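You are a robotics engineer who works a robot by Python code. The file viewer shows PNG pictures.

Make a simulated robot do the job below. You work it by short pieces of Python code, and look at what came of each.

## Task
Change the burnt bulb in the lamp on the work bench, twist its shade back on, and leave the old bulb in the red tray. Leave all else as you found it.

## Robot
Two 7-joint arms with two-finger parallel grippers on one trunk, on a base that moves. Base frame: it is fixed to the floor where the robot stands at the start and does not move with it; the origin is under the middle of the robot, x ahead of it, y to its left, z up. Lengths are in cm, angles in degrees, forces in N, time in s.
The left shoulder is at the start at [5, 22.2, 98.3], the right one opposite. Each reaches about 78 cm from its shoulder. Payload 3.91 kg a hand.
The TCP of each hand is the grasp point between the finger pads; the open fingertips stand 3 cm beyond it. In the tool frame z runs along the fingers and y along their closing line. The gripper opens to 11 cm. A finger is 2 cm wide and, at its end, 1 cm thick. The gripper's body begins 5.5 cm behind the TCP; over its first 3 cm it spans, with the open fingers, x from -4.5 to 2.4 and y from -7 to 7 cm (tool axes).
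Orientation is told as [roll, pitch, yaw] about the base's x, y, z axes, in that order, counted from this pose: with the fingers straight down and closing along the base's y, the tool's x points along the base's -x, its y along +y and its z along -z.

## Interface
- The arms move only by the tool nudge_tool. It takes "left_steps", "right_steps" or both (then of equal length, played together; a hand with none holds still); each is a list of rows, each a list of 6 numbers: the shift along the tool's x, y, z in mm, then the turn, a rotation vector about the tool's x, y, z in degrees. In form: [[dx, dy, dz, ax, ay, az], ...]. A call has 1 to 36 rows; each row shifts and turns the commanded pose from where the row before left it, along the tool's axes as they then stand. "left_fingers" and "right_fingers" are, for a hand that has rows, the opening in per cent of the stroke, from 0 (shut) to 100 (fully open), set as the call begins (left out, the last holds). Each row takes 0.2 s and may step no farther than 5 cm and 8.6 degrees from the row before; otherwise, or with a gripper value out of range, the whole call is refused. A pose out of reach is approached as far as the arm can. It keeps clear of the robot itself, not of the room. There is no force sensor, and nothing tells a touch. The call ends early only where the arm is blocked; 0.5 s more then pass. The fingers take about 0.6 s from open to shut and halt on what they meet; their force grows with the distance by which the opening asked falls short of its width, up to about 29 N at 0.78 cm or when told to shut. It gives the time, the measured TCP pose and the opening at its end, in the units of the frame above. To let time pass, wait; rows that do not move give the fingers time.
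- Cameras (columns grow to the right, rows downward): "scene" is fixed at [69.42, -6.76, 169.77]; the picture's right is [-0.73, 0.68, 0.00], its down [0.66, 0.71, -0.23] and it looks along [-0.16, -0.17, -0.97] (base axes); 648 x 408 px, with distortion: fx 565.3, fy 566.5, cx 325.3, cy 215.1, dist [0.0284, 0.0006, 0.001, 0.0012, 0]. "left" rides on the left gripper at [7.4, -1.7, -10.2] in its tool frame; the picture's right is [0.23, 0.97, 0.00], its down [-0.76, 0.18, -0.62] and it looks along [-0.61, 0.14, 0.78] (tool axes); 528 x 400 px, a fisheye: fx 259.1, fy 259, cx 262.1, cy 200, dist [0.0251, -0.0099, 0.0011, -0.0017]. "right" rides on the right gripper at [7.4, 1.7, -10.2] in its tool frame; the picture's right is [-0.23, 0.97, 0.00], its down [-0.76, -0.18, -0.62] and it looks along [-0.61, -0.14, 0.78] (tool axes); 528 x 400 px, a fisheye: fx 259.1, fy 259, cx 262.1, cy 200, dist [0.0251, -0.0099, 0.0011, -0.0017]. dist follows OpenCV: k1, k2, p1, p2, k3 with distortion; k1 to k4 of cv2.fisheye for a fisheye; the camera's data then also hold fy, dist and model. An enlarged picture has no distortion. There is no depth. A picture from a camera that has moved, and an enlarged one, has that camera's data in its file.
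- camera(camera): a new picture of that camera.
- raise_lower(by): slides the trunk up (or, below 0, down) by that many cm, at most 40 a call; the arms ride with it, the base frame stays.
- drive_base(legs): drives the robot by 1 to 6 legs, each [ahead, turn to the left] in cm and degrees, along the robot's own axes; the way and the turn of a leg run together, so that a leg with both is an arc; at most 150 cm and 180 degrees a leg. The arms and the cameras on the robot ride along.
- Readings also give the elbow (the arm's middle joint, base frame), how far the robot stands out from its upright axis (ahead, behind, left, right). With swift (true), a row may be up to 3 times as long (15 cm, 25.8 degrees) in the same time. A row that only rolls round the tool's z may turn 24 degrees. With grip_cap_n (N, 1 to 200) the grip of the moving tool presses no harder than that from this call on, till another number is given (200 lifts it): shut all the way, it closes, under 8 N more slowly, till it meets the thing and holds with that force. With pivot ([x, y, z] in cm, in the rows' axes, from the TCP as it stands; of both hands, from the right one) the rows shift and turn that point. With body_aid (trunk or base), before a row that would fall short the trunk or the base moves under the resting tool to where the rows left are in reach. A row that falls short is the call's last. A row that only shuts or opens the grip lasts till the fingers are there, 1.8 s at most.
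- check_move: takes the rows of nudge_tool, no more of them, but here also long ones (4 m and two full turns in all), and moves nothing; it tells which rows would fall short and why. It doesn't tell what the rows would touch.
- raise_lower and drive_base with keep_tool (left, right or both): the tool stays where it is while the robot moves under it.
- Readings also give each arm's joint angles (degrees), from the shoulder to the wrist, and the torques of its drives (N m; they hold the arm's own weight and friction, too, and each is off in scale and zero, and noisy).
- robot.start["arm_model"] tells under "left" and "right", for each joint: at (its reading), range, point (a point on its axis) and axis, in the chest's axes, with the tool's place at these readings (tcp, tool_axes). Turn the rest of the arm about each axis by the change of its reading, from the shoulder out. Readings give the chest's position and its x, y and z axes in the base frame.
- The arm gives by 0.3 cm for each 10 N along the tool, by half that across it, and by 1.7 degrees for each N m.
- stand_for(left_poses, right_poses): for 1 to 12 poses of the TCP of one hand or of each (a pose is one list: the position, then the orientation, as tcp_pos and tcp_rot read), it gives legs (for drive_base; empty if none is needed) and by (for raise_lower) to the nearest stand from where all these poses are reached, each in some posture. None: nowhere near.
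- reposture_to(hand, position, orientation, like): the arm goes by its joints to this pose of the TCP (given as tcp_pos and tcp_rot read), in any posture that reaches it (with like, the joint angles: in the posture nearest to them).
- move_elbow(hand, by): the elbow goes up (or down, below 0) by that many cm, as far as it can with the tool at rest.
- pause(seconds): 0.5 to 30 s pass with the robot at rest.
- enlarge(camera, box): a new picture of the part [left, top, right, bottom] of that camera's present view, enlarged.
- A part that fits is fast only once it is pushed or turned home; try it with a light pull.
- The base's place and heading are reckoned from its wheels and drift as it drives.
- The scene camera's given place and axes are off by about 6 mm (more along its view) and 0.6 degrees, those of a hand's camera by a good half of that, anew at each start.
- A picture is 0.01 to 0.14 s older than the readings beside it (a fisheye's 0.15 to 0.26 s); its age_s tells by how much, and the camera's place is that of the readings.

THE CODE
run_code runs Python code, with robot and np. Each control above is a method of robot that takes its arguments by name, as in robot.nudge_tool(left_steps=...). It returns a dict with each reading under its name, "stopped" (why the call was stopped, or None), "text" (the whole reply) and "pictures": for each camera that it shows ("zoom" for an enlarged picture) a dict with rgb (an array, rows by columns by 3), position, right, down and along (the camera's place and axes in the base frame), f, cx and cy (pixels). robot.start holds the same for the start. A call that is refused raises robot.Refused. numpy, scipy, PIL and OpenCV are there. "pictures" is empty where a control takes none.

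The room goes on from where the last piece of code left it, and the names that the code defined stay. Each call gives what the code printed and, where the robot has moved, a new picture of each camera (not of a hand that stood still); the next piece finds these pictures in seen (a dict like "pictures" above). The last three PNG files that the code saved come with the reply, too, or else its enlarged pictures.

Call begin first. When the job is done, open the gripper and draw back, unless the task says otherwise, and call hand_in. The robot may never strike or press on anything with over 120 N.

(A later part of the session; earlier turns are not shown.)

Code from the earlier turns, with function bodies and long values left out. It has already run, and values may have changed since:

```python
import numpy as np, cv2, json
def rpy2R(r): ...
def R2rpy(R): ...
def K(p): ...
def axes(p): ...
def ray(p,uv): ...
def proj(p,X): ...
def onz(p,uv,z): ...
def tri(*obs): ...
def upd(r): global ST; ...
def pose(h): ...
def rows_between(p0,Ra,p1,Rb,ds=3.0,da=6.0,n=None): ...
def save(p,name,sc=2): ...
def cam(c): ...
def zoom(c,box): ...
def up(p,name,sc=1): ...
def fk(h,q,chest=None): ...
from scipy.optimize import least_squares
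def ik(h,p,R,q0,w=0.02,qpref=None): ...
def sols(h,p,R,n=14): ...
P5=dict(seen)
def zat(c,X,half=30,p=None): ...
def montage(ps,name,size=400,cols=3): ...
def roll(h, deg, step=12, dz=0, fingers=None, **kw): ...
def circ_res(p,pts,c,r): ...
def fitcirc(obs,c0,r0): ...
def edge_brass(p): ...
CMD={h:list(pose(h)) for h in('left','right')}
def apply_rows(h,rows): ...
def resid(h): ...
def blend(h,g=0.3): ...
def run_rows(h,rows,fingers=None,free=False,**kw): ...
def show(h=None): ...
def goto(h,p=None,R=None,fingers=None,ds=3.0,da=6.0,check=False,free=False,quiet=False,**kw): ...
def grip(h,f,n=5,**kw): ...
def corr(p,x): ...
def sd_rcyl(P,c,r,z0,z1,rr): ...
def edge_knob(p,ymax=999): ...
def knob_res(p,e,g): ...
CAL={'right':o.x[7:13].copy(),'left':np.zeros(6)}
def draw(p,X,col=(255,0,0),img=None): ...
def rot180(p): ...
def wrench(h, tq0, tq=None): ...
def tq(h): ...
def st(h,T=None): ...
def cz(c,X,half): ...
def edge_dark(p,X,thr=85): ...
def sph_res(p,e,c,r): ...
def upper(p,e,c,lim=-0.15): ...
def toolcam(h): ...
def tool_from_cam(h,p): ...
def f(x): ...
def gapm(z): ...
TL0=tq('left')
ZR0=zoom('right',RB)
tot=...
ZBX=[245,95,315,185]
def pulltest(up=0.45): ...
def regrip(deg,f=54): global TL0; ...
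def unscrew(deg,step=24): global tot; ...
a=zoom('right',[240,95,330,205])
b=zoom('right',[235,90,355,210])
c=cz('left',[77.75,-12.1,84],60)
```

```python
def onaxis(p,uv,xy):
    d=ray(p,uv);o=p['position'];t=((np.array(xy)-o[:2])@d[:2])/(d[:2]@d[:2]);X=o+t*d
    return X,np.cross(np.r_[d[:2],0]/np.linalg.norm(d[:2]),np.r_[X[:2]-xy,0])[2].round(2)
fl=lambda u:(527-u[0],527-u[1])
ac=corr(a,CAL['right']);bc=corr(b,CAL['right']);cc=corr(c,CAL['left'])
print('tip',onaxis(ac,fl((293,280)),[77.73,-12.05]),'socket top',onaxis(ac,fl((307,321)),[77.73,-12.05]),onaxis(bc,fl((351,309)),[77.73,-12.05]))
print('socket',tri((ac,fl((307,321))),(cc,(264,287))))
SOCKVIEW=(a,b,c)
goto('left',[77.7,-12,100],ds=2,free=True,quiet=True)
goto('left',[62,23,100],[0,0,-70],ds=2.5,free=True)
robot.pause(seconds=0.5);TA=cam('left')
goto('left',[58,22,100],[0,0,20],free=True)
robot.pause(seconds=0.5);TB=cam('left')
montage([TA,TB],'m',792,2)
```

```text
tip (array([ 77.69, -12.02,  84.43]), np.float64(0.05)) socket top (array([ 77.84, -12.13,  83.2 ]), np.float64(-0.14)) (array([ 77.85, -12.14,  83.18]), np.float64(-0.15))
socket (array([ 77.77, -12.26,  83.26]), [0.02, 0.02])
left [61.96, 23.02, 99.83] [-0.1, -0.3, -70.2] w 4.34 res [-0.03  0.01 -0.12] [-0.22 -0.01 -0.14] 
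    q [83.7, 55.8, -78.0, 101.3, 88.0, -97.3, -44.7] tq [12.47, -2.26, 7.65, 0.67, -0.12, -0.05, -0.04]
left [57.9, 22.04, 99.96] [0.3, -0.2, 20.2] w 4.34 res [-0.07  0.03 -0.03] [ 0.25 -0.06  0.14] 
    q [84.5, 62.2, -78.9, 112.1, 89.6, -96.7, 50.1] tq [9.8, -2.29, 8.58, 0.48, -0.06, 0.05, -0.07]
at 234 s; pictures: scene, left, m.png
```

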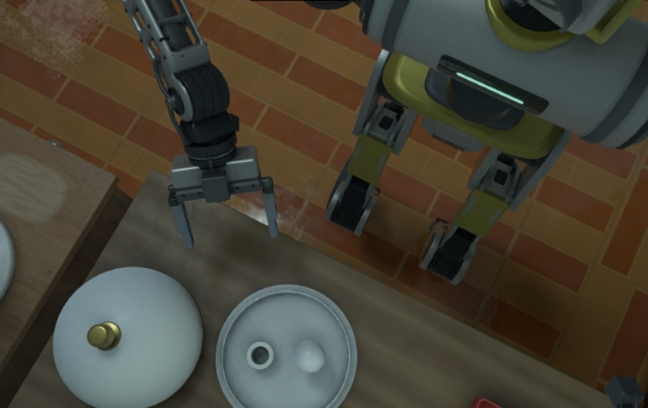

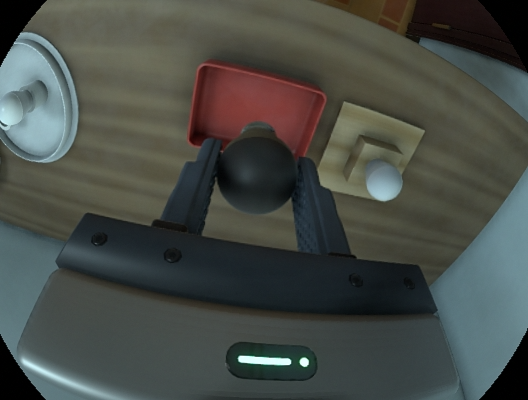

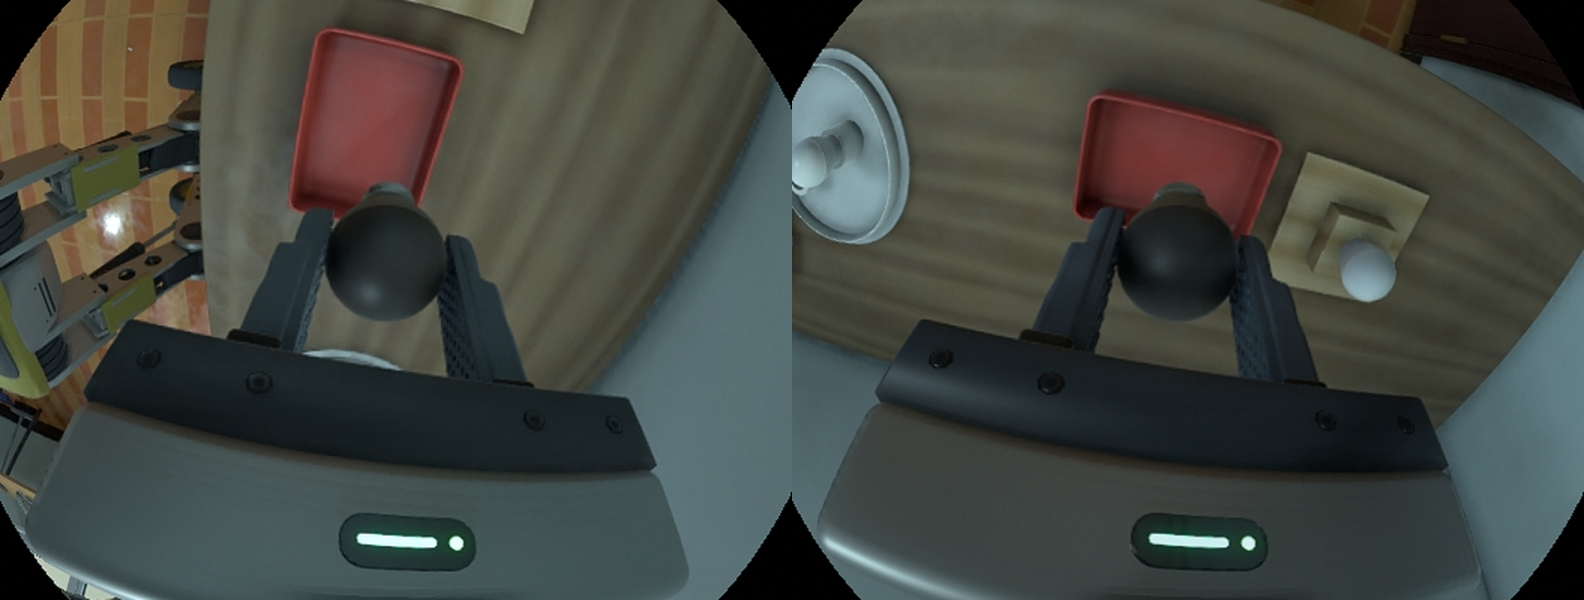

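```python
ta,tb,tc=[corr(p,CAL['left']) for p in(TA,TB,P5['left'])]
h=lambda x,y:(x/1.5,y/1.5)
c1=tri((ta,h(321,33)),(tb,h(485,140)),(tc,(386,97)));c2=tri((ta,h(293,206)),(tb,h(301,98)),(tc,(310,70)))
c3=tri((ta,h(459,64)),(tc,(369,146)));c4=tri((tb,h(286,213)),(tc,(293,122)))
print(c1,c2,c3,c4,sep='\n')
print('plate',tri((tb,h(516,153)),(tc,(395,103))),tri((tb,h(637,197)),(tc,(445,124))),tri((ta,h(524,32)),(tc,(367,163))))
print('new bulb',tri((tb,h(575,272)),(tc,(421,158))))
ctr=(c1[0]+c2[0]+c3[0]+c4[0])/4;print(ctr,c1[0]-c2[0],c3[0]-c1[0])
Z=[zoom('left',[180,50,340,170]),zoom('left',[315,95,435,215])];montage(Z,'m',528)
# bench height from the lamp's flange
```

```text
(array([54.01, 27.17, 83.81]), [0.08, 0.13, 0.1])
(array([58.31, 15.05, 83.33]), [0.08, 0.11, 0.1])
(array([62.07, 30.06, 85.53]), [0.07, 0.07])
(array([66.85, 18.1 , 82.97]), [0.09, 0.09])
plate (array([53.5 , 30.48, 81.76]), [0.09, 0.09]) (array([49.31, 40.6 , 83.48]), [0.06, 0.06]) (array([65.18, 34.9 , 81.74]), [0.19, 0.19])
new bulb (array([57.23, 39.17, 86.39]), [0.22, 0.22])
[60.31 22.6  83.91] [-4.3  12.12  0.48] [8.06 2.9  1.72]
at 234 s; pictures: m.png
```

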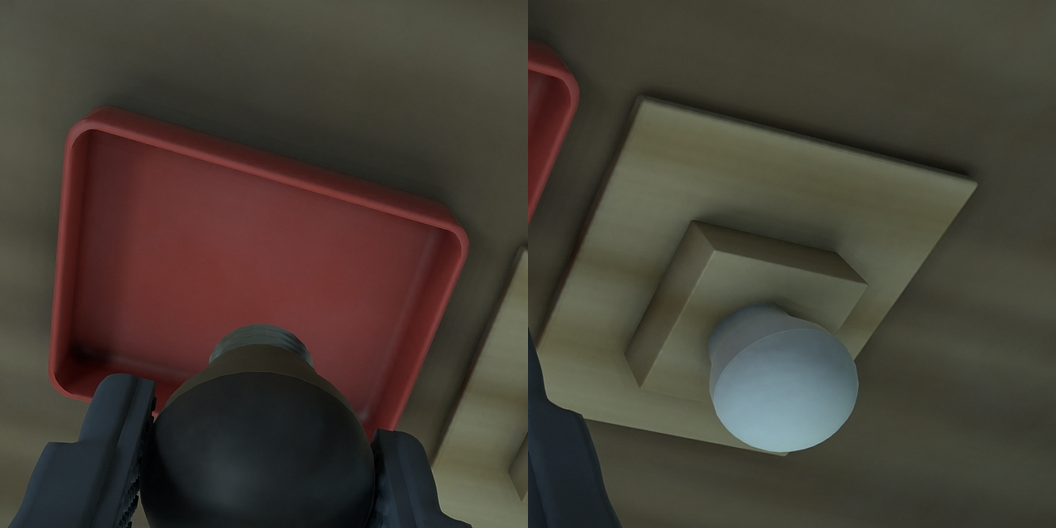

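```python
zr=corr(ZR0,CAL['right']);s7=528/700
pts=[(527-x*s7,527-y*s7) for x,y in[(237,515),(140,497),(93,450),(400,487),(520,436),(600,380),(640,315)]]
for z in(79,79.5,80,80.5):
    X=onz(zr,pts,z);o=least_squares(lambda x:np.linalg.norm(X[:,:2]-x[:2],axis=1)-x[2],[75,-9,10]);print(z,o.x)
za_=corr(Z[0],CAL['left'])
goto('left',[68,19,97],[0,0,20],free=True,quiet=True);robot.pause(seconds=0.5)
TC=cam('left');Z2=zat('left',[60.3,22.6,82],85)
montage([Z[0],Z2],'m',792,2)
```

```text
79 [76.45 -7.23 11.73]
79.5 [75.9  -8.16 11.36]
80 [75.36 -9.09 10.99]
80.5 [ 74.81 -10.02  10.62]
at 236 s; pictures: scene, left, m.png
```

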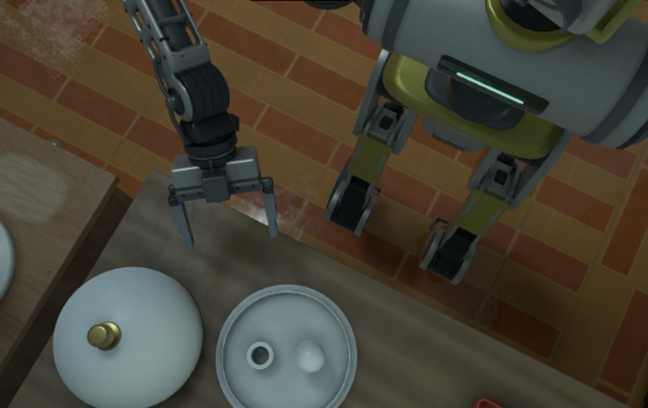

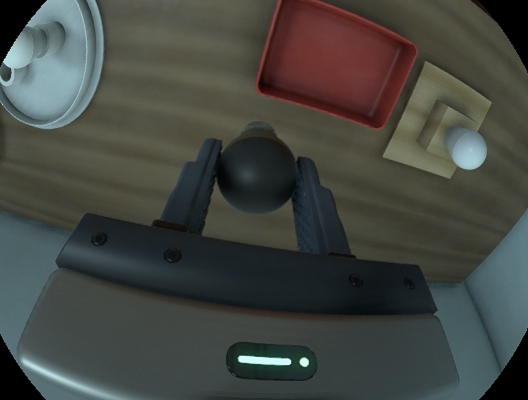

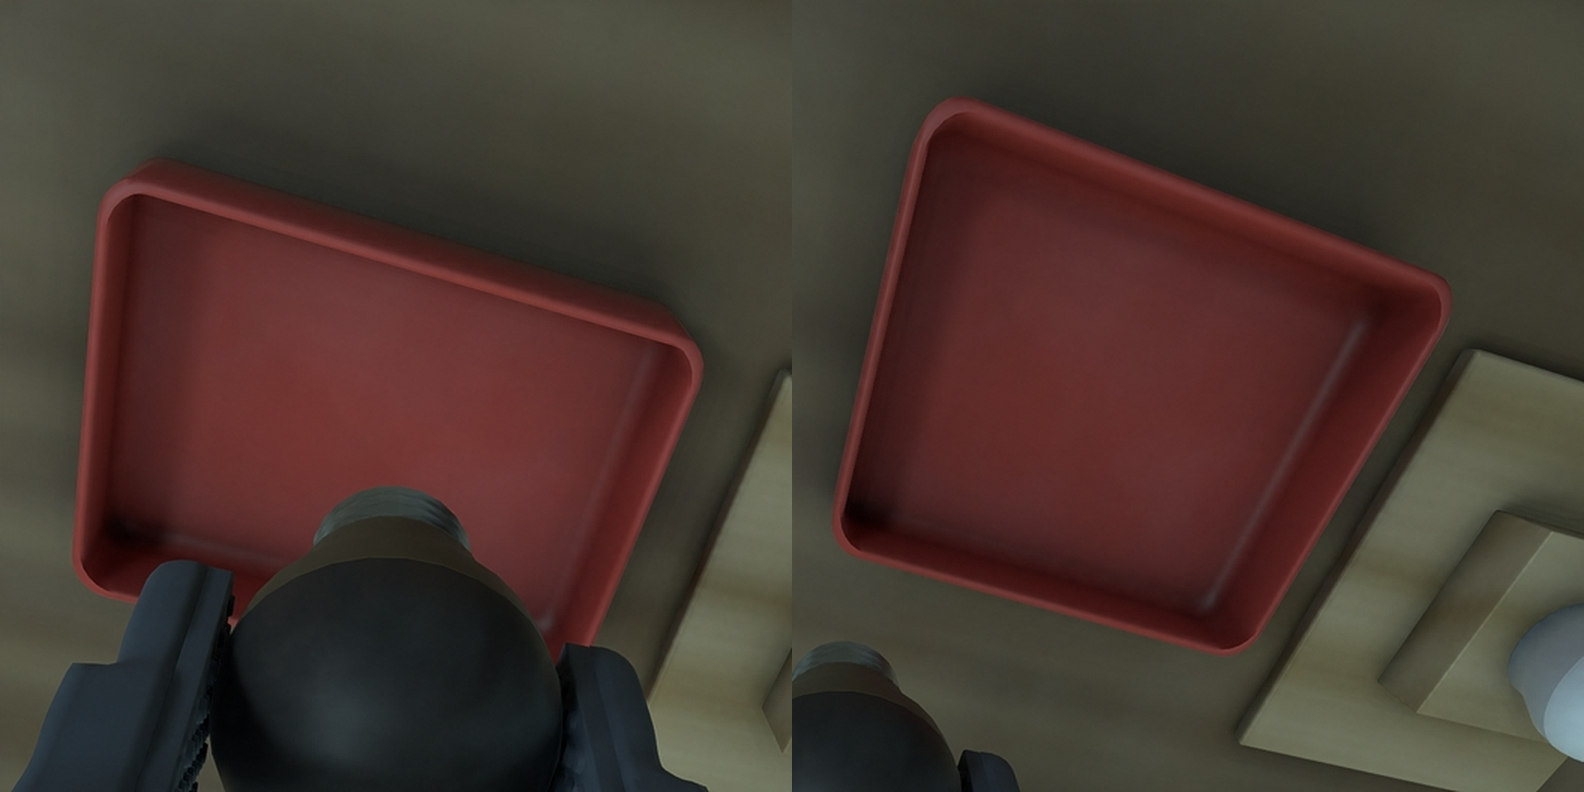

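```python
zb_=corr(Z2,CAL['left'])
g=lambda x,y:((x-792)/1.5,y/1.5)
k1=tri((za_,h(115,203)),(zb_,g(940,123)));k2=tri((za_,h(689,355)),(zb_,g(1438,292)));k4=tri((za_,h(89,577)),(zb_,g(846,538)))
print(k1,k2,k4,sep='\n');zrim=np.mean([k1[0][2],k2[0][2],k4[0][2]])
Cn=onz(zb_,[g(940,123),g(1438,292),g(1240,646),g(846,538)],zrim);print(Cn);TCN=Cn.mean(0);print(TCN)
print('plate corner',tri((za_,h(783,372)),(zb_,g(1470,350))))
tv=(Cn[1]-Cn[0]+Cn[2]-Cn[3])/2;print(np.linalg.norm(tv),np.degrees(np.arctan2(tv[1],tv[0])),np.linalg.norm(Cn[3]-Cn[0]))
tv/=np.linalg.norm(tv);tyaw=np.degrees(np.arctan2(tv[1],tv[0]))-180
Rt=rpy2R([0,35,tyaw]);print('tool z',Rt[:,2])
tip=np.r_[TCN[:2],0]+tv*3.4;tip[2]=83.0
goto('left',[64,16,98],[0,0,-25],free=True,quiet=True)
goto('left',tip-Rt[:,2]*7+[0,0,6],Rt,check=True)
goto('left',tip-Rt[:,2]*7+[0,0,6],Rt,free=True)
goto('left',tip-Rt[:,2]*7,Rt,ds=1,free=True)
robot.pause(seconds=0.5)
montage([zoom('left',[170,40,350,220]),rot180(zoom('right',[395,105,475,185]))],'m',528)
```

```text
(array([58.38, 15.31, 83.68]), [0.02, 0.02])
(array([54.09, 27.33, 83.45]), [0.11, 0.11])
(array([66.58, 18.2 , 83.71]), [0.02, 0.02])
[[58.38 15.34 83.61]
 [54.11 27.13 83.61]
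 [62.55 30.32 83.61]
 [66.61 18.24 83.61]]
[60.41 22.76 83.61]
plate corner (array([53.43, 30.76, 80.58]), [0.02, 0.02])
12.640645822687784 109.24697683877228 8.731783517224377
tool z [-0.19  0.54 -0.82]
every row is in reach
left [60.64, 22.13, 94.72] [0.0, 35.0, -71.0] w 4.34 res [ 0.02 -0.03 -0.01] [ 0.   -0.   -0.17] 
    q [97.7, 38.5, -112.2, 103.9, 76.5, -103.2, -26.0] tq [13.0, -2.25, 7.44, 0.02, -0.21, -0.46, -0.07]
left [60.62, 22.11, 88.7] [0.0, 34.9, -70.6] w 4.34 res [ 0.   -0.05 -0.02] [-0.07 -0.02  0.11] 
    q [90.4, 36.5, -114.4, 100.1, 71.1, -97.9, -23.9] tq [12.96, -2.52, 7.0, 0.78, -0.29, -0.35, -0.09]
at 242 s; pictures: scene, left, m.png
```

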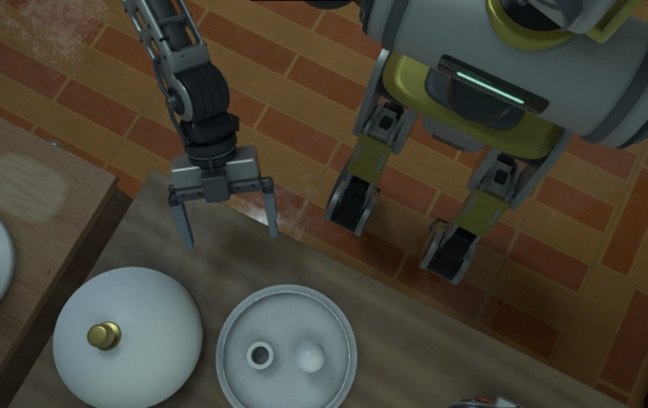

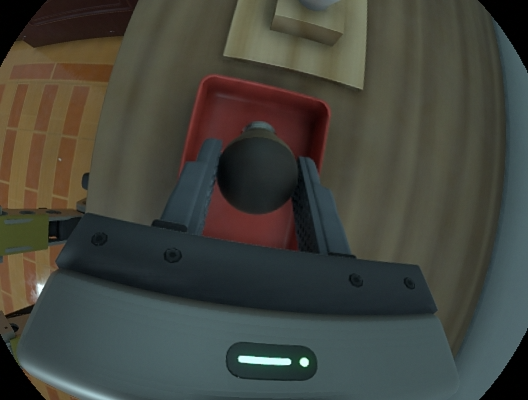

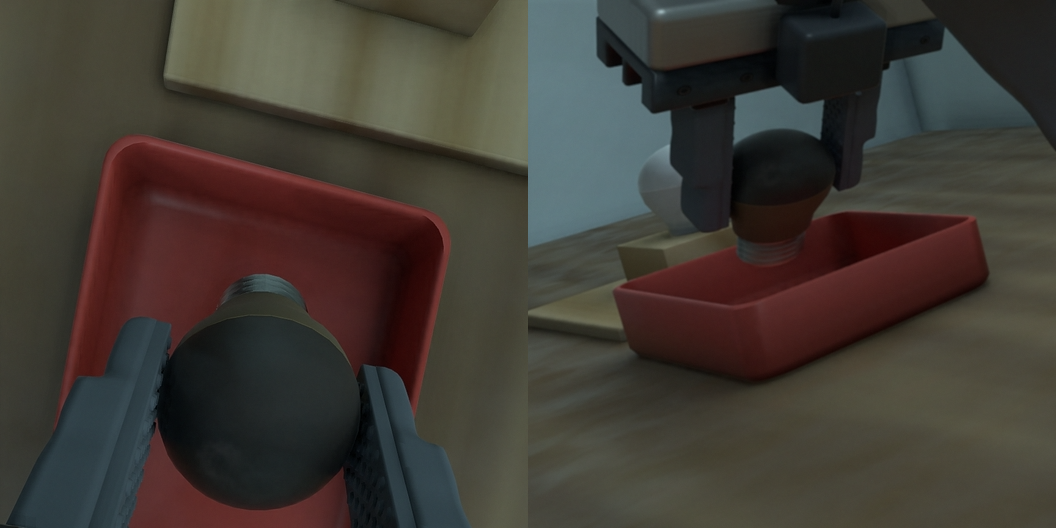

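```python
FL=80.4
def Gpose(phi):
    f=np.radians(phi);tcon=0.5+1.92
    G=np.r_[TCN[:2],0]+tv*(tcon-(5.2*np.sin(f)-1.3*np.cos(f)));G[2]=FL+5.2*np.cos(f)+1.3*np.sin(f)
    return G-Rt[:,2]*1.1
goto('left',Gpose(35)+[0,0,0.5],Rt,ds=0.6,fingers=0,grip_cap_n=5,free=True);TL1=tq('left')
Z=[]
for phi in(35,43,50,57):
    goto('left',Gpose(phi),Rt,ds=0.3,quiet=True);print(phi,end=' ');st('left',TL1)
    if phi in(35,57):Z.append(zoom('left',[170,40,350,220]))
    if resid('left')[0][2]>0.4:break
Z.append(rot180(zoom('right',[395,105,475,185])))
montage(Z,'m',528)
```

```text
left [60.53, 22.58, 86.79] [0.0, 34.9, -70.7] w 4.37 res [ 0.05 -0.04 -0.01] [-0.07 -0.02  0.04] 
    q [88.5, 36.1, -116.2, 98.2, 69.4, -95.1, -23.9] tq [13.51, -1.99, 7.27, 0.82, -0.21, -0.52, -0.07]
35 [60.48, 22.7, 86.35] [0.1, 34.9, -70.7] res [0.02 0.06 0.04] [-0.07 -0.11 -0.  ] w 4.37 W [-0.86  1.4  -3.66 -0.05 -0.03 -0.  ]
43 [60.62, 22.02, 85.86] [0.0, 34.9, -70.7] res [-0.06  0.02 -0.13] [-0.09 -0.03  0.05] w 4.37 W [ 2.69 -0.73 -3.55  0.36  0.42  0.25]
50 [60.8, 21.53, 85.57] [0.0, 34.9, -70.8] res [-0.06  0.06 -0.07] [-0.09 -0.03 -0.05] w 4.37 W [-0.02 -0.84 -1.17  0.17 -0.1  -0.06]
57 [61.07, 21.11, 85.06] [0.0, 34.9, -70.7] res [ 0.04  0.11 -0.16] [-0.09 -0.03  0.05] w 4.37 W [ 1.13  0.81 -2.09  0.02  0.24  0.12]
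at 247 s; pictures: scene, left, m.png
```

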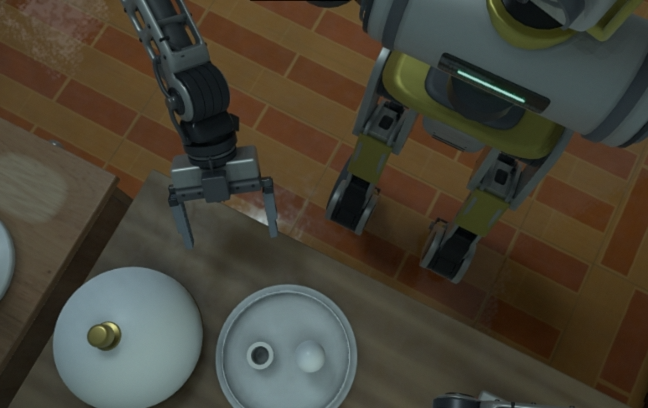

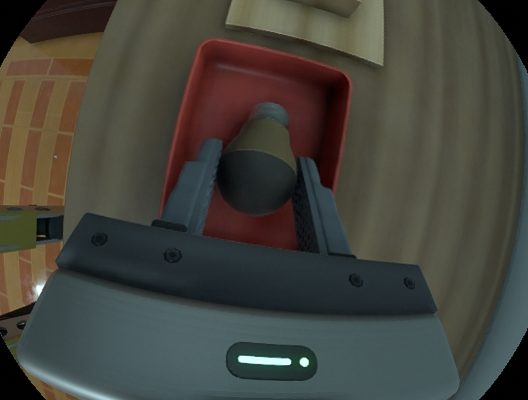

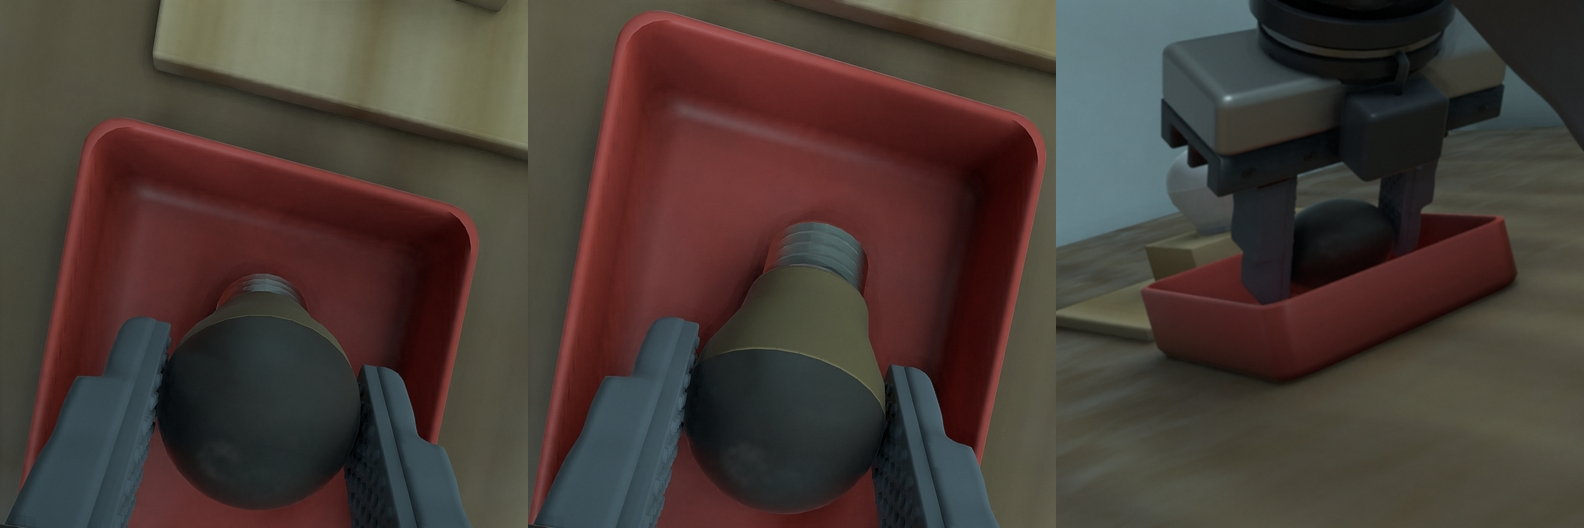

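```python
for phi in(64,70,74,77,79,81,83):
    goto('left',Gpose(phi),Rt,ds=0.3,quiet=True);print(phi,end=' ');st('left',TL1)
    if phi>=74 and wrench('left',TL1)[2]<-4.5:break
Z=[zoom('left',[170,40,350,220]),rot180(zoom('right',[395,105,475,185]))]
montage(Z,'m',528)
```

```text
64 [61.19, 20.7, 84.71] [0.0, 34.9, -70.7] res [ 0.01  0.13 -0.04] [-0.09 -0.03  0.05] w 4.34 W [ 1.99 -1.1  -3.17  0.39  0.3   0.16]
70 [61.25, 20.34, 84.27] [0.0, 34.9, -70.7] res [-0.04  0.09 -0.03] [-0.09 -0.03  0.05] w 4.32 W [ 2.63 -1.54 -3.02  0.43  0.45  0.17]
74 [61.28, 20.21, 84.0] [0.3, 35.2, -70.6] res [-0.07  0.15  0.02] [ 0.27 -0.17 -0.02] w 4.35 W [ 4.32 -1.94 -8.49  0.53  0.74  0.38]
at 250 s; pictures: scene, left, m.png
```

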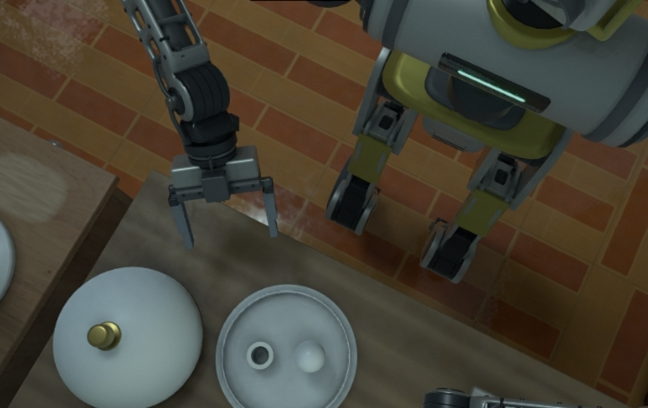

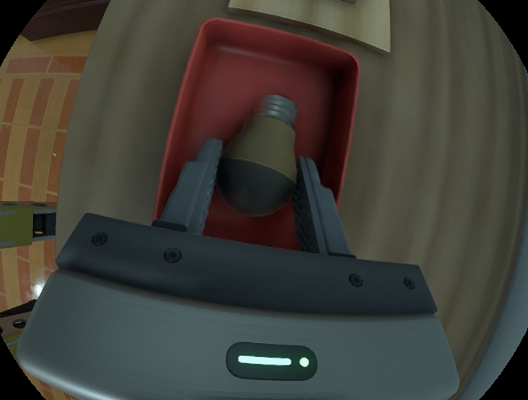

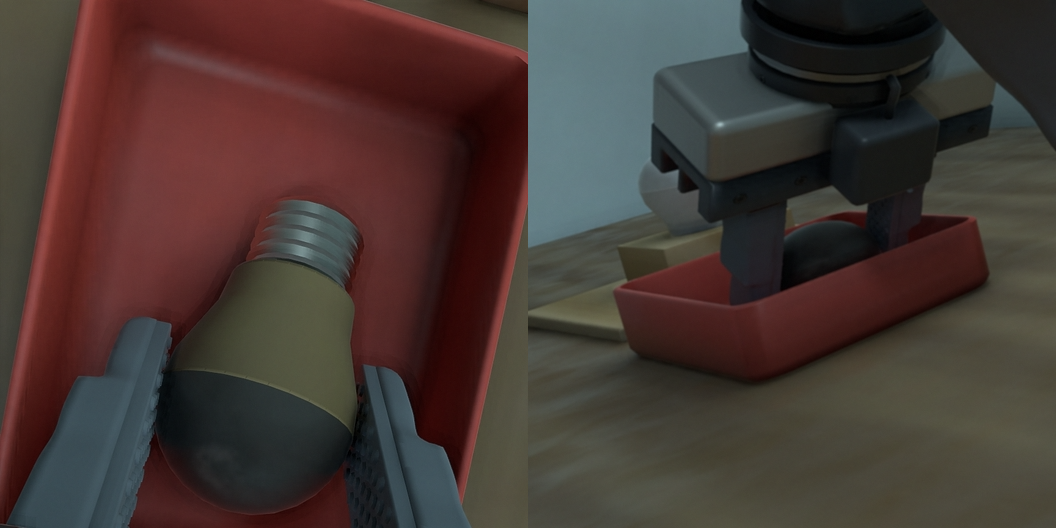

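```python
goto('left',CMD['left'][0]+[0,0,0.06],quiet=True)
grip('left',48,6)
Z=[zoom('left',[170,40,350,220])]
goto('left',CMD['left'][0]+[0,0,5]-Rt[:,2]*1.0,ds=0.8,free=True,quiet=True)
goto('left',CMD['left'][0]+[0,0,8],ds=2,free=True)
goto('left',[58,30,99],[0,0,20],fingers=60,free=True)
robot.pause(seconds=0.5)
montage(Z,'m',528)
```

```text
left [61.29, 19.95, 83.96] [0.2, 35.0, -70.7] w 5.34 res [-0.06 -0.11 -0.08] [ 0.05 -0.15 -0.06] 
    q [84.0, 30.7, -115.8, 94.0, 68.4, -94.2, -20.9] tq [13.23, -2.32, 6.61, 0.73, -0.2, -0.42, -0.04]
left [61.41, 19.73, 97.92] [0.1, 34.9, -70.8] w 5.34 res [-0.08  0.14  0.06] [-0.03 -0.05 -0.05] 
    q [105.7, 33.6, -115.1, 103.8, 85.0, -103.4, -24.0] tq [13.63, -2.97, 7.44, -0.1, -0.21, -0.5, -0.07]
left [58.08, 30.11, 99.08] [0.2, -0.1, 19.9] w 6.64 res [0.06 0.08 0.06] [ 0.16 -0.02 -0.07] 
    q [105.2, 66.5, -106.4, 100.5, 95.2, -86.7, 33.3] tq [10.33, -4.03, 8.25, -0.26, -0.06, 0.08, -0.05]
at 259 s; pictures: scene, left, m.png
```

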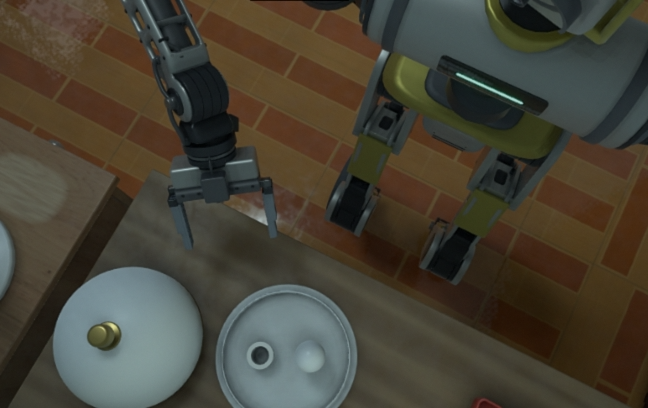

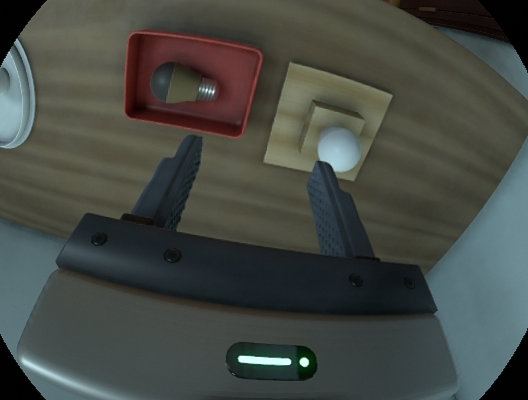

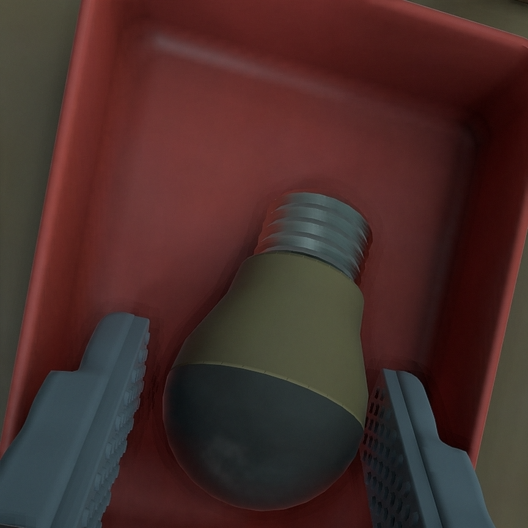

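```python
NB=np.array([57.2,39.0,86.6]);VN=[]
for p,o_ in [([57.2,39,96],[0,0,20]),([57.2,39,96],[0,0,110]),([57.2,39,96],[0,0,20]),([57.2,39,96],[0,0,-70]),([52,37,94],[0,-25,20])]:
    goto('left',p,o_,free=True,quiet=True,da=8);robot.pause(seconds=0.5);VN.append(cz('left',NB,52))
goto('left',[57.2,39,96],[0,0,20],free=True)
zs=cz('right',NB-[0,0,2],20)
montage(VN+[rot180(zs)],'m',450,3)
```

```text
left [57.17, 38.99, 95.97] [-0.4, 0.0, 20.0] w 6.64 res [-0.02 -0.01 -0.02] [-0.26 -0.1   0.  ] 
    q [93.1, 69.1, -96.8, 84.4, 91.8, -86.2, 15.5] tq [11.26, -2.81, 8.15, 0.57, -0.1, 0.15, -0.05]
at 275 s; pictures: scene, left, m.png
```

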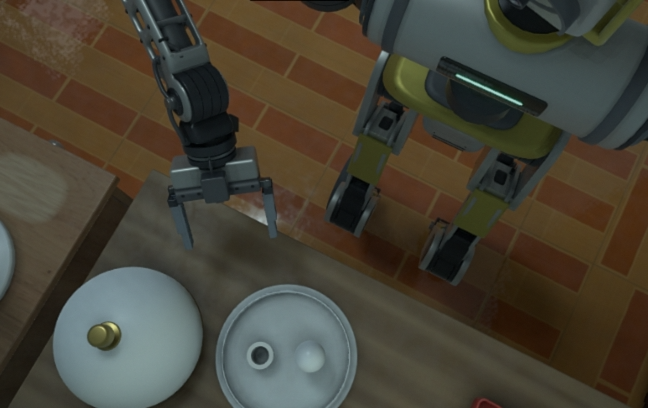

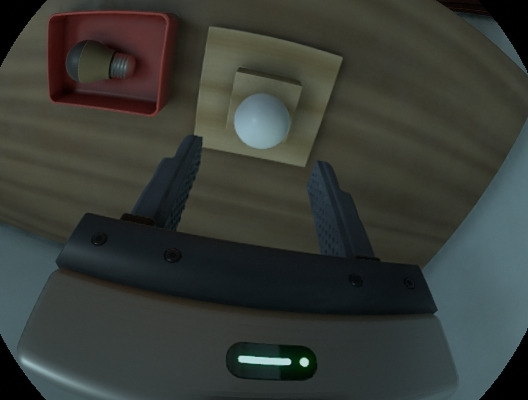

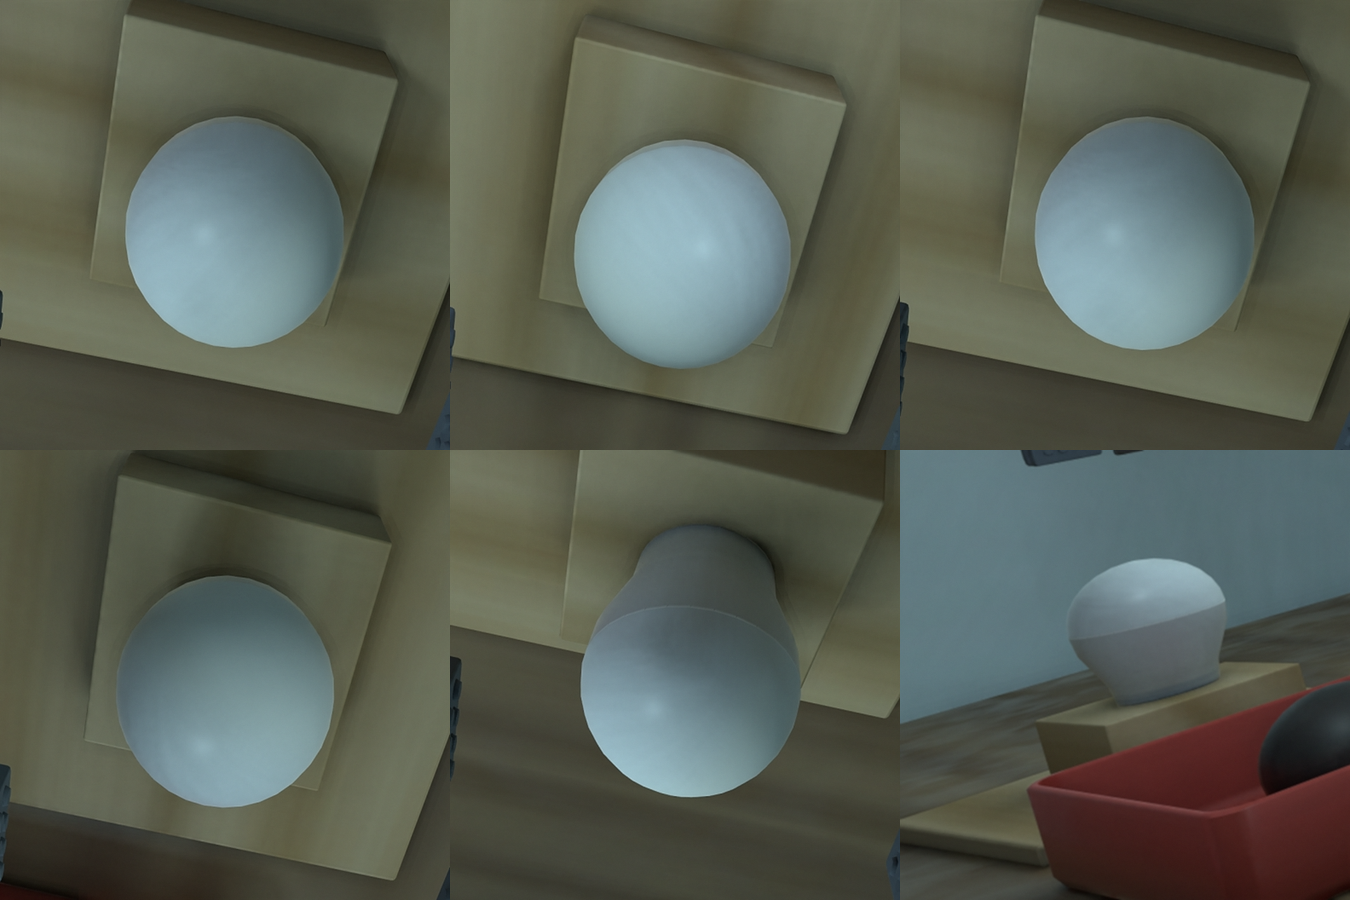

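```python
def edge_white(p,X):
    im=cv2.GaussianBlur(p['rgb'].astype(float),(0,0),1.2);m=((im[...,2]-im[...,0])>-3).astype(np.uint8)
    m=cv2.morphologyEx(m,cv2.MORPH_OPEN,np.ones((7,7),np.uint8))
    n,lab,stt,ce=cv2.connectedComponentsWithStats(m);u=proj(p,X).astype(int)
    cs,_=cv2.findContours((lab==lab[u[1],u[0]]).astype(np.uint8),cv2.RETR_EXTERNAL,cv2.CHAIN_APPROX_NONE)
    return max(cs,key=cv2.contourArea)[:,0,:]
VNc=[corr(p,CAL['left']) for p in VN]
EN=[upper(p,edge_white(p,NB),NB)[::8] for p in VNc]
def f(x): return np.concatenate([sph_res(p,e,x[:3],x[3]) for p,e in zip(VNc,EN)])
o=least_squares(f,np.r_[NB,2.2],loss='soft_l1',f_scale=0.05);print(o.x,np.std(o.fun),[len(e) for e in EN],[round(float(np.std(sph_res(p,e,o.x[:3],o.x[3]))),3) for p,e in zip(VNc,EN)])
NB=o.x[:3].copy()
k=528/450
blk=[[(127,17),(397,81),(324,324),(90,277)],[(577-450,37),(845-450,103),(773-450,346),(540-450,298)],[(1037-900,18),(1309-900,83),(1235-900,330),(1000-900,281)],[(119,477-450),(391,544-450),(319,790-450),(85,741-450)]]
for z in(82.8,83.2,83.6):
    print(z,[onz(p,np.array(b)*k,z).mean(0)[:2].round(2).tolist() for p,b in zip(VNc,blk)])
```

```text
[57.   39.13 86.6   2.19] 0.0730681367752623 [58, 64, 60, 62, 50] [0.066, 0.048, 0.053, 0.097, 0.023]
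82.8 [[57.22, 39.23], [56.82, 39.44], [57.18, 39.36], [57.33, 38.67]]
83.2 [[57.11, 39.16], [56.89, 39.32], [57.07, 39.29], [57.26, 38.79]]
83.6 [[56.99, 39.08], [56.97, 39.2], [56.95, 39.21], [57.19, 38.9]]
at 275 s; pictures: none, as the robot has not moved
```

```python
goto('left',[*NB[:2],92],[0,0,20],ds=1.5,fingers=58,free=True)
goto('left',[*NB[:2],87.6],[0,0,20],ds=1,free=True)
grip('left',58,2);TL2=tq('left');n0=zoom('left',[180,80,340,240])
grip('left',0,8,grip_cap_n=14);st('left',TL2)
n1=zoom('left',[180,80,340,240])
for i in range(3):
    goto('left',CMD['left'][0]+[0,0,0.3],ds=0.3,quiet=True);st('left',TL2)
zs=cz('right',NB-[0,0,2],22)
montage([n0,n1,rot180(zs)],'m',528)
```

```text
left [56.99, 39.25, 91.97] [0.0, 0.1, 20.1] w 6.44 res [-0.01  0.08 -0.02] [-0.02  0.07  0.07] 
    q [88.5, 68.5, -97.7, 83.3, 90.4, -81.0, 15.2] tq [11.03, -2.22, 8.54, 0.76, -0.04, 0.09, -0.08]
left [57.18, 39.17, 87.53] [0.0, 0.1, 20.1] w 6.44 res [ 0.13  0.03 -0.05] [-0.02  0.07  0.07] 
    q [86.0, 66.7, -102.7, 81.4, 90.8, -73.7, 15.1] tq [10.36, -2.53, 8.21, -0.18, -0.02, 0.12, -0.12]
left [57.18, 39.17, 87.51] [0.0, 0.1, 20.1] w 6.44 res [ 0.13  0.03 -0.07] [-0.02  0.07  0.07] 
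    q [85.9, 66.7, -102.6, 81.4, 90.8, -73.7, 15.1] tq [11.17, -1.7, 7.92, 0.1, -0.04, 0.02, -0.08]
left [57.18, 39.17, 87.51] [0.0, 0.1, 20.1] w 4.38 res [ 0.13  0.03 -0.07] [-0.02  0.07  0.07] 
    q [85.9, 66.7, -102.6, 81.4, 90.8, -73.7, 15.1] tq [11.02, -1.94, 8.03, 0.52, -0.09, 0.02, -0.06]
[57.18, 39.17, 87.51] [0.0, 0.1, 20.1] res [ 0.13  0.03 -0.07] [-0.02  0.07  0.07] w 4.38 W [-0.77 -1.72  0.27  0.38 -0.14  0.02]
[57.04, 39.12, 87.93] [0.0, 0.1, 20.1] res [-0.01 -0.02  0.05] [-0.02  0.07  0.07] w 4.38 W [ 3.04 -0.29  0.07  0.05  0.63  0.06]
[57.08, 39.06, 88.19] [0.0, 0.0, 20.1] res [ 0.03 -0.08  0.01] [ 0.01 -0.03  0.07] w 4.38 W [ 1.26  0.9  -0.37 -0.22  0.28 -0.01]
[56.96, 39.0, 88.47] [0.0, 0.1, 20.1] res [-0.09 -0.14 -0.01] [-0.02  0.07  0.07] w 4.38 W [ 1.34 -0.3  -1.2   0.12  0.29  0.08]
at 283 s; pictures: scene, left, m.png
```

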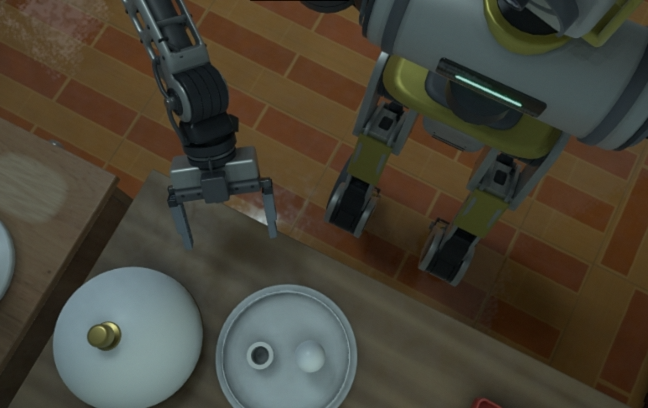

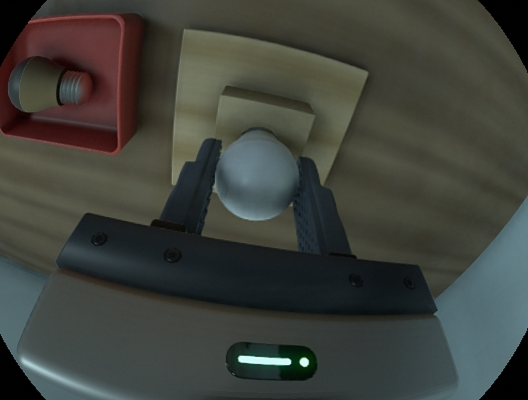

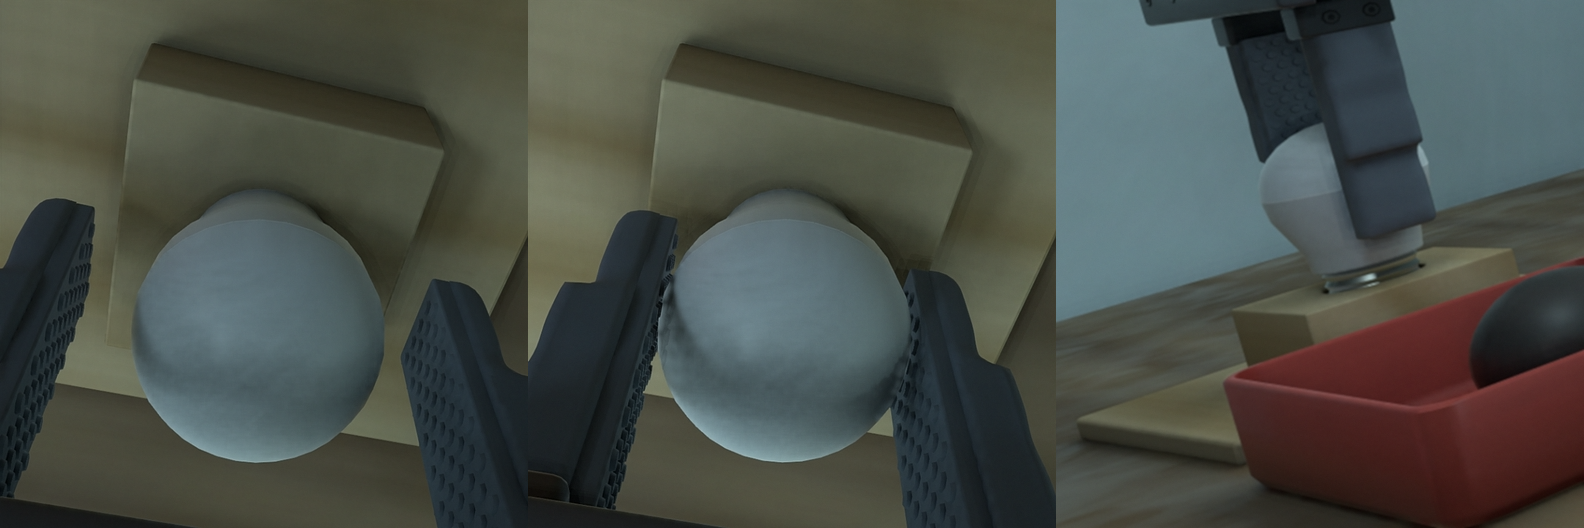

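```python
goto('left',CMD['left'][0]+[0,0,2.5],ds=0.5,quiet=True);st('left',TL2)
goto('left',[57,39.1,100],ds=2,free=True,quiet=True)
goto('left',[68,10,100],[0,0,10],ds=3,free=True,quiet=True)
SK=np.array([77.75,-12.1])
goto('left',[*SK,100],[0,0,10],ds=2.5,free=True)
goto('left',[*SK,92],[0,0,25],ds=1.5,free=True)
VS=[];VSL=[]
for d in (0,-90,90,90):
    if d: roll('left',d,step=15,free=True)
    robot.pause(seconds=0.5);show('left')
    VS.append(zoom('right',[245,100,315,170]));VSL.append(zoom('left',[220,90,300,170]))
montage([rot180(z) for z in VS]+VSL,'m',396,4)
```

```text
[57.03, 39.16, 90.91] [0.0, 0.1, 20.1] res [-0.02  0.02 -0.07] [-0.02  0.07  0.07] w 4.38 W [ 4.51  0.89 -0.52 -0.18  0.91  0.07]
left [77.77, -12.19, 100.02] [0.0, 0.0, 10.1] w 4.38 res [ 0.01 -0.06  0.01] [ 0.   -0.    0.07] 
    q [94.7, -13.2, -91.9, 50.7, 95.5, -90.5, 54.3] tq [14.57, -1.82, 6.23, -0.03, -0.01, 0.16, -0.04]
left [77.77, -12.02, 92.02] [0.0, 0.2, 24.9] w 4.38 res [0.01 0.06 0.01] [-0.06  0.13 -0.07] 
    q [87.4, -13.7, -97.5, 49.8, 92.6, -83.1, 68.8] tq [14.55, -3.46, 6.01, 0.13, -0.09, 0.21, -0.08]
left [77.77, -12.02, 92.02] [0.0, 0.2, 24.9] w 4.38 res [0.01 0.06 0.01] [-0.06  0.13 -0.07] 
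    q [87.4, -13.7, -97.5, 49.8, 92.6, -83.1, 68.8] tq [14.55, -3.46, 6.01, 0.13, -0.09, 0.21, -0.08]
left [77.75, -12.04, 92.18] [-0.2, 0.0, -65.1] w 4.38 res [-0.    0.03  0.12] [-0.04  0.09 -0.05] 
    q [87.2, -13.8, -97.4, 49.4, 92.5, -83.2, -21.5] tq [15.73, -3.21, 6.5, -0.33, -0.02, -0.01, 0.03]
left [77.71, -12.16, 92.24] [-0.1, 0.1, 24.9] w 4.38 res [-0.03 -0.07  0.13] [-0.06 -0.03 -0.03] 
    q [87.5, -13.8, -98.0, 49.7, 93.0, -82.9, 68.8] tq [14.61, -2.44, 6.42, 0.59, -0.11, 0.03, -0.07]
left [77.74, -12.09, 92.19] [0.1, 0.2, 115.1] w 4.38 res [-0.    0.    0.05] [-0.11 -0.05  0.12] 
    q [88.0, -13.9, -98.9, 49.7, 94.1, -82.3, 158.8] tq [14.56, -2.14, 6.34, -0.34, -0.06, 0.08, -0.03]
at 299 s; pictures: scene, left, m.png
```

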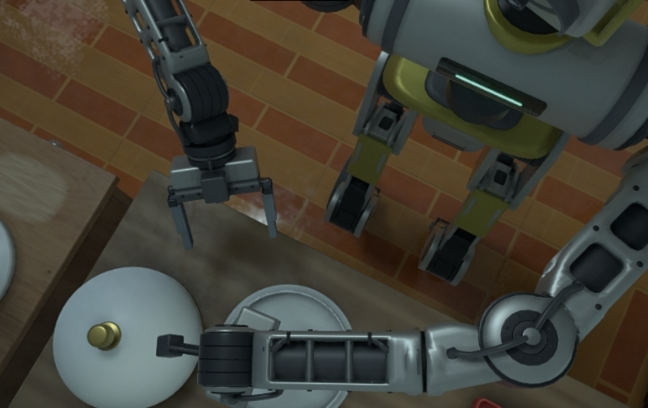

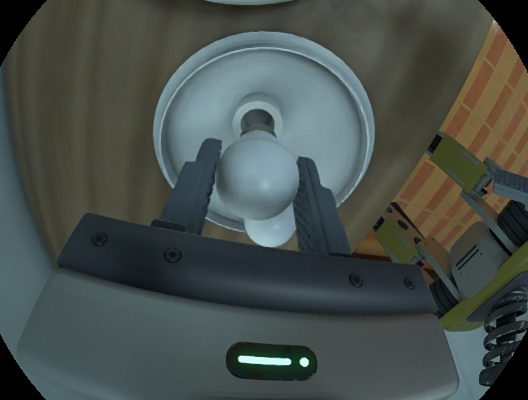

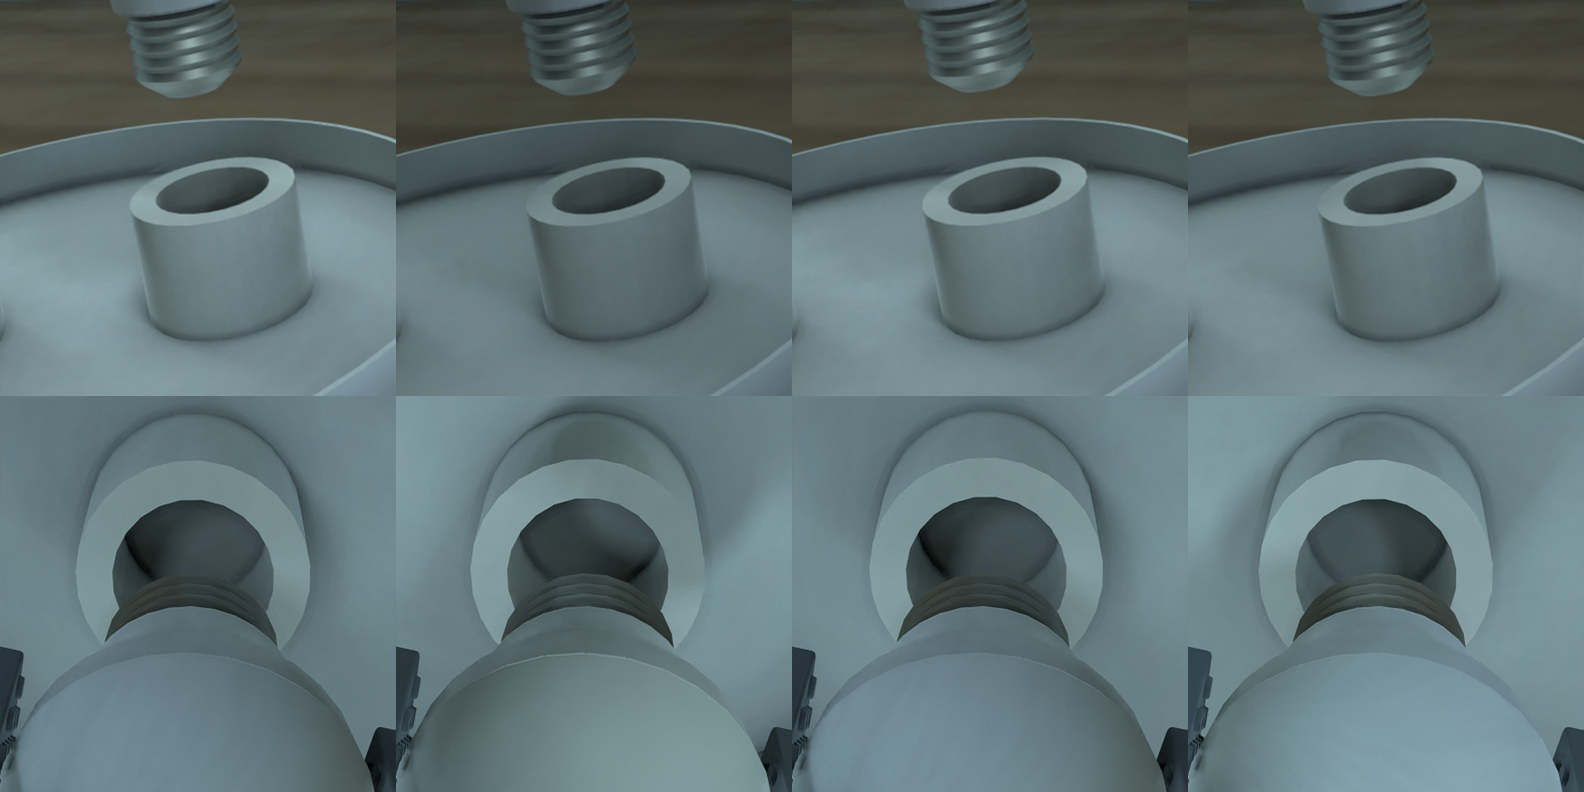

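```python
k=528/396
vc=corr(VS[3],CAL['right'])
print('cap',onaxis(vc,fl((187*k,50*k)),SK),'socket',onaxis(vc,fl((212*k,191*k)),SK))
TL3=tq('left');Z=[]
for z in(90.8,90.2,89.8,89.4,89.0,88.7,88.5,88.3,88.15,88.0):
    goto('left',[*CMD['left'][0][:2],z],ds=0.3,quiet=True);print(z,end=' ');st('left',TL3)
    if z in(90.2,89.0):Z.append(zoom('right',ZBX))
    if wrench('left',TL3)[2]<-5 and resid('left')[0][2]>0.12:break
Z.append(zoom('right',ZBX))
montage([rot180(z) for z in Z],'m',528)
```

```text
cap (array([ 77.78, -12.12,  86.75]), np.float64(-0.04)) socket (array([ 77.8 , -12.14,  83.3 ]), np.float64(-0.06))
90.8 [77.77, -12.1, 90.87] [0.3, 0.0, 114.8] res [ 0.03 -0.01  0.07] [-0.01  0.21 -0.18] w 4.38 W [ 2.04 -2.96  0.23  0.56  0.31 -0.01]
90.2 [77.8, -12.1, 90.16] [0.2, 0.1, 114.7] res [ 0.06 -0.01 -0.04] [-0.06  0.08 -0.28] w 4.38 W [-6.52  1.49  2.04 -0.28 -1.27  0.03]
89.8 [77.88, -12.14, 89.75] [0.2, 0.1, 114.8] res [ 0.14 -0.05 -0.05] [-0.06  0.08 -0.18] w 4.38 W [ 3.16 -3.15 -0.52  0.66  0.53  0.02]
89.4 [77.68, -12.1, 89.44] [0.2, 0.0, 114.7] res [-0.06 -0.01  0.04] [ 0.03  0.12 -0.28] w 4.38 W [-5.16  0.64  0.82 -0.11 -1.11  0.02]
89.0 [77.69, -11.98, 88.88] [0.3, 0.0, 114.8] res [-0.05  0.11 -0.12] [-0.01  0.21 -0.18] w 4.38 W [-3.77 -1.36  0.11  0.31 -0.84  0.  ]
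88.7 [77.76, -12.11, 88.75] [0.2, 0.0, 114.8] res [ 0.02 -0.02  0.05] [ 0.03  0.12 -0.18] w 4.38 W [-3.51 -1.66 -0.25  0.22 -0.85  0.04]
88.5 [77.66, -12.03, 88.44] [0.2, 0.0, 114.8] res [-0.08  0.06 -0.06] [ 0.03  0.12 -0.18] w 4.38 W [ 0.79 -2.65 -1.01  0.44 -0.03 -0.02]
88.3 [77.75, -12.1, 88.34] [0.3, 0.1, 114.8] res [ 0.01 -0.01  0.04] [-0.1   0.17 -0.18] w 4.38 W [ 2.93 -4.03 -1.4   0.77  0.45  0.01]
88.15 [77.76, -12.2, 88.29] [0.2, 0.1, 114.8] res [ 0.02 -0.11  0.14] [-0.06  0.08 -0.18] w 4.38 W [ 2.85 -3.72 -1.08  0.73  0.58 -0.01]
88.0 [77.74, -12.12, 88.02] [0.2, 0.1, 114.8] res [-0.   -0.03  0.02] [-0.06  0.08 -0.18] w 4.38 W [-1.27 -2.06 -2.92  0.3  -0.33  0.  ]
at 306 s; pictures: scene, left, m.png
```

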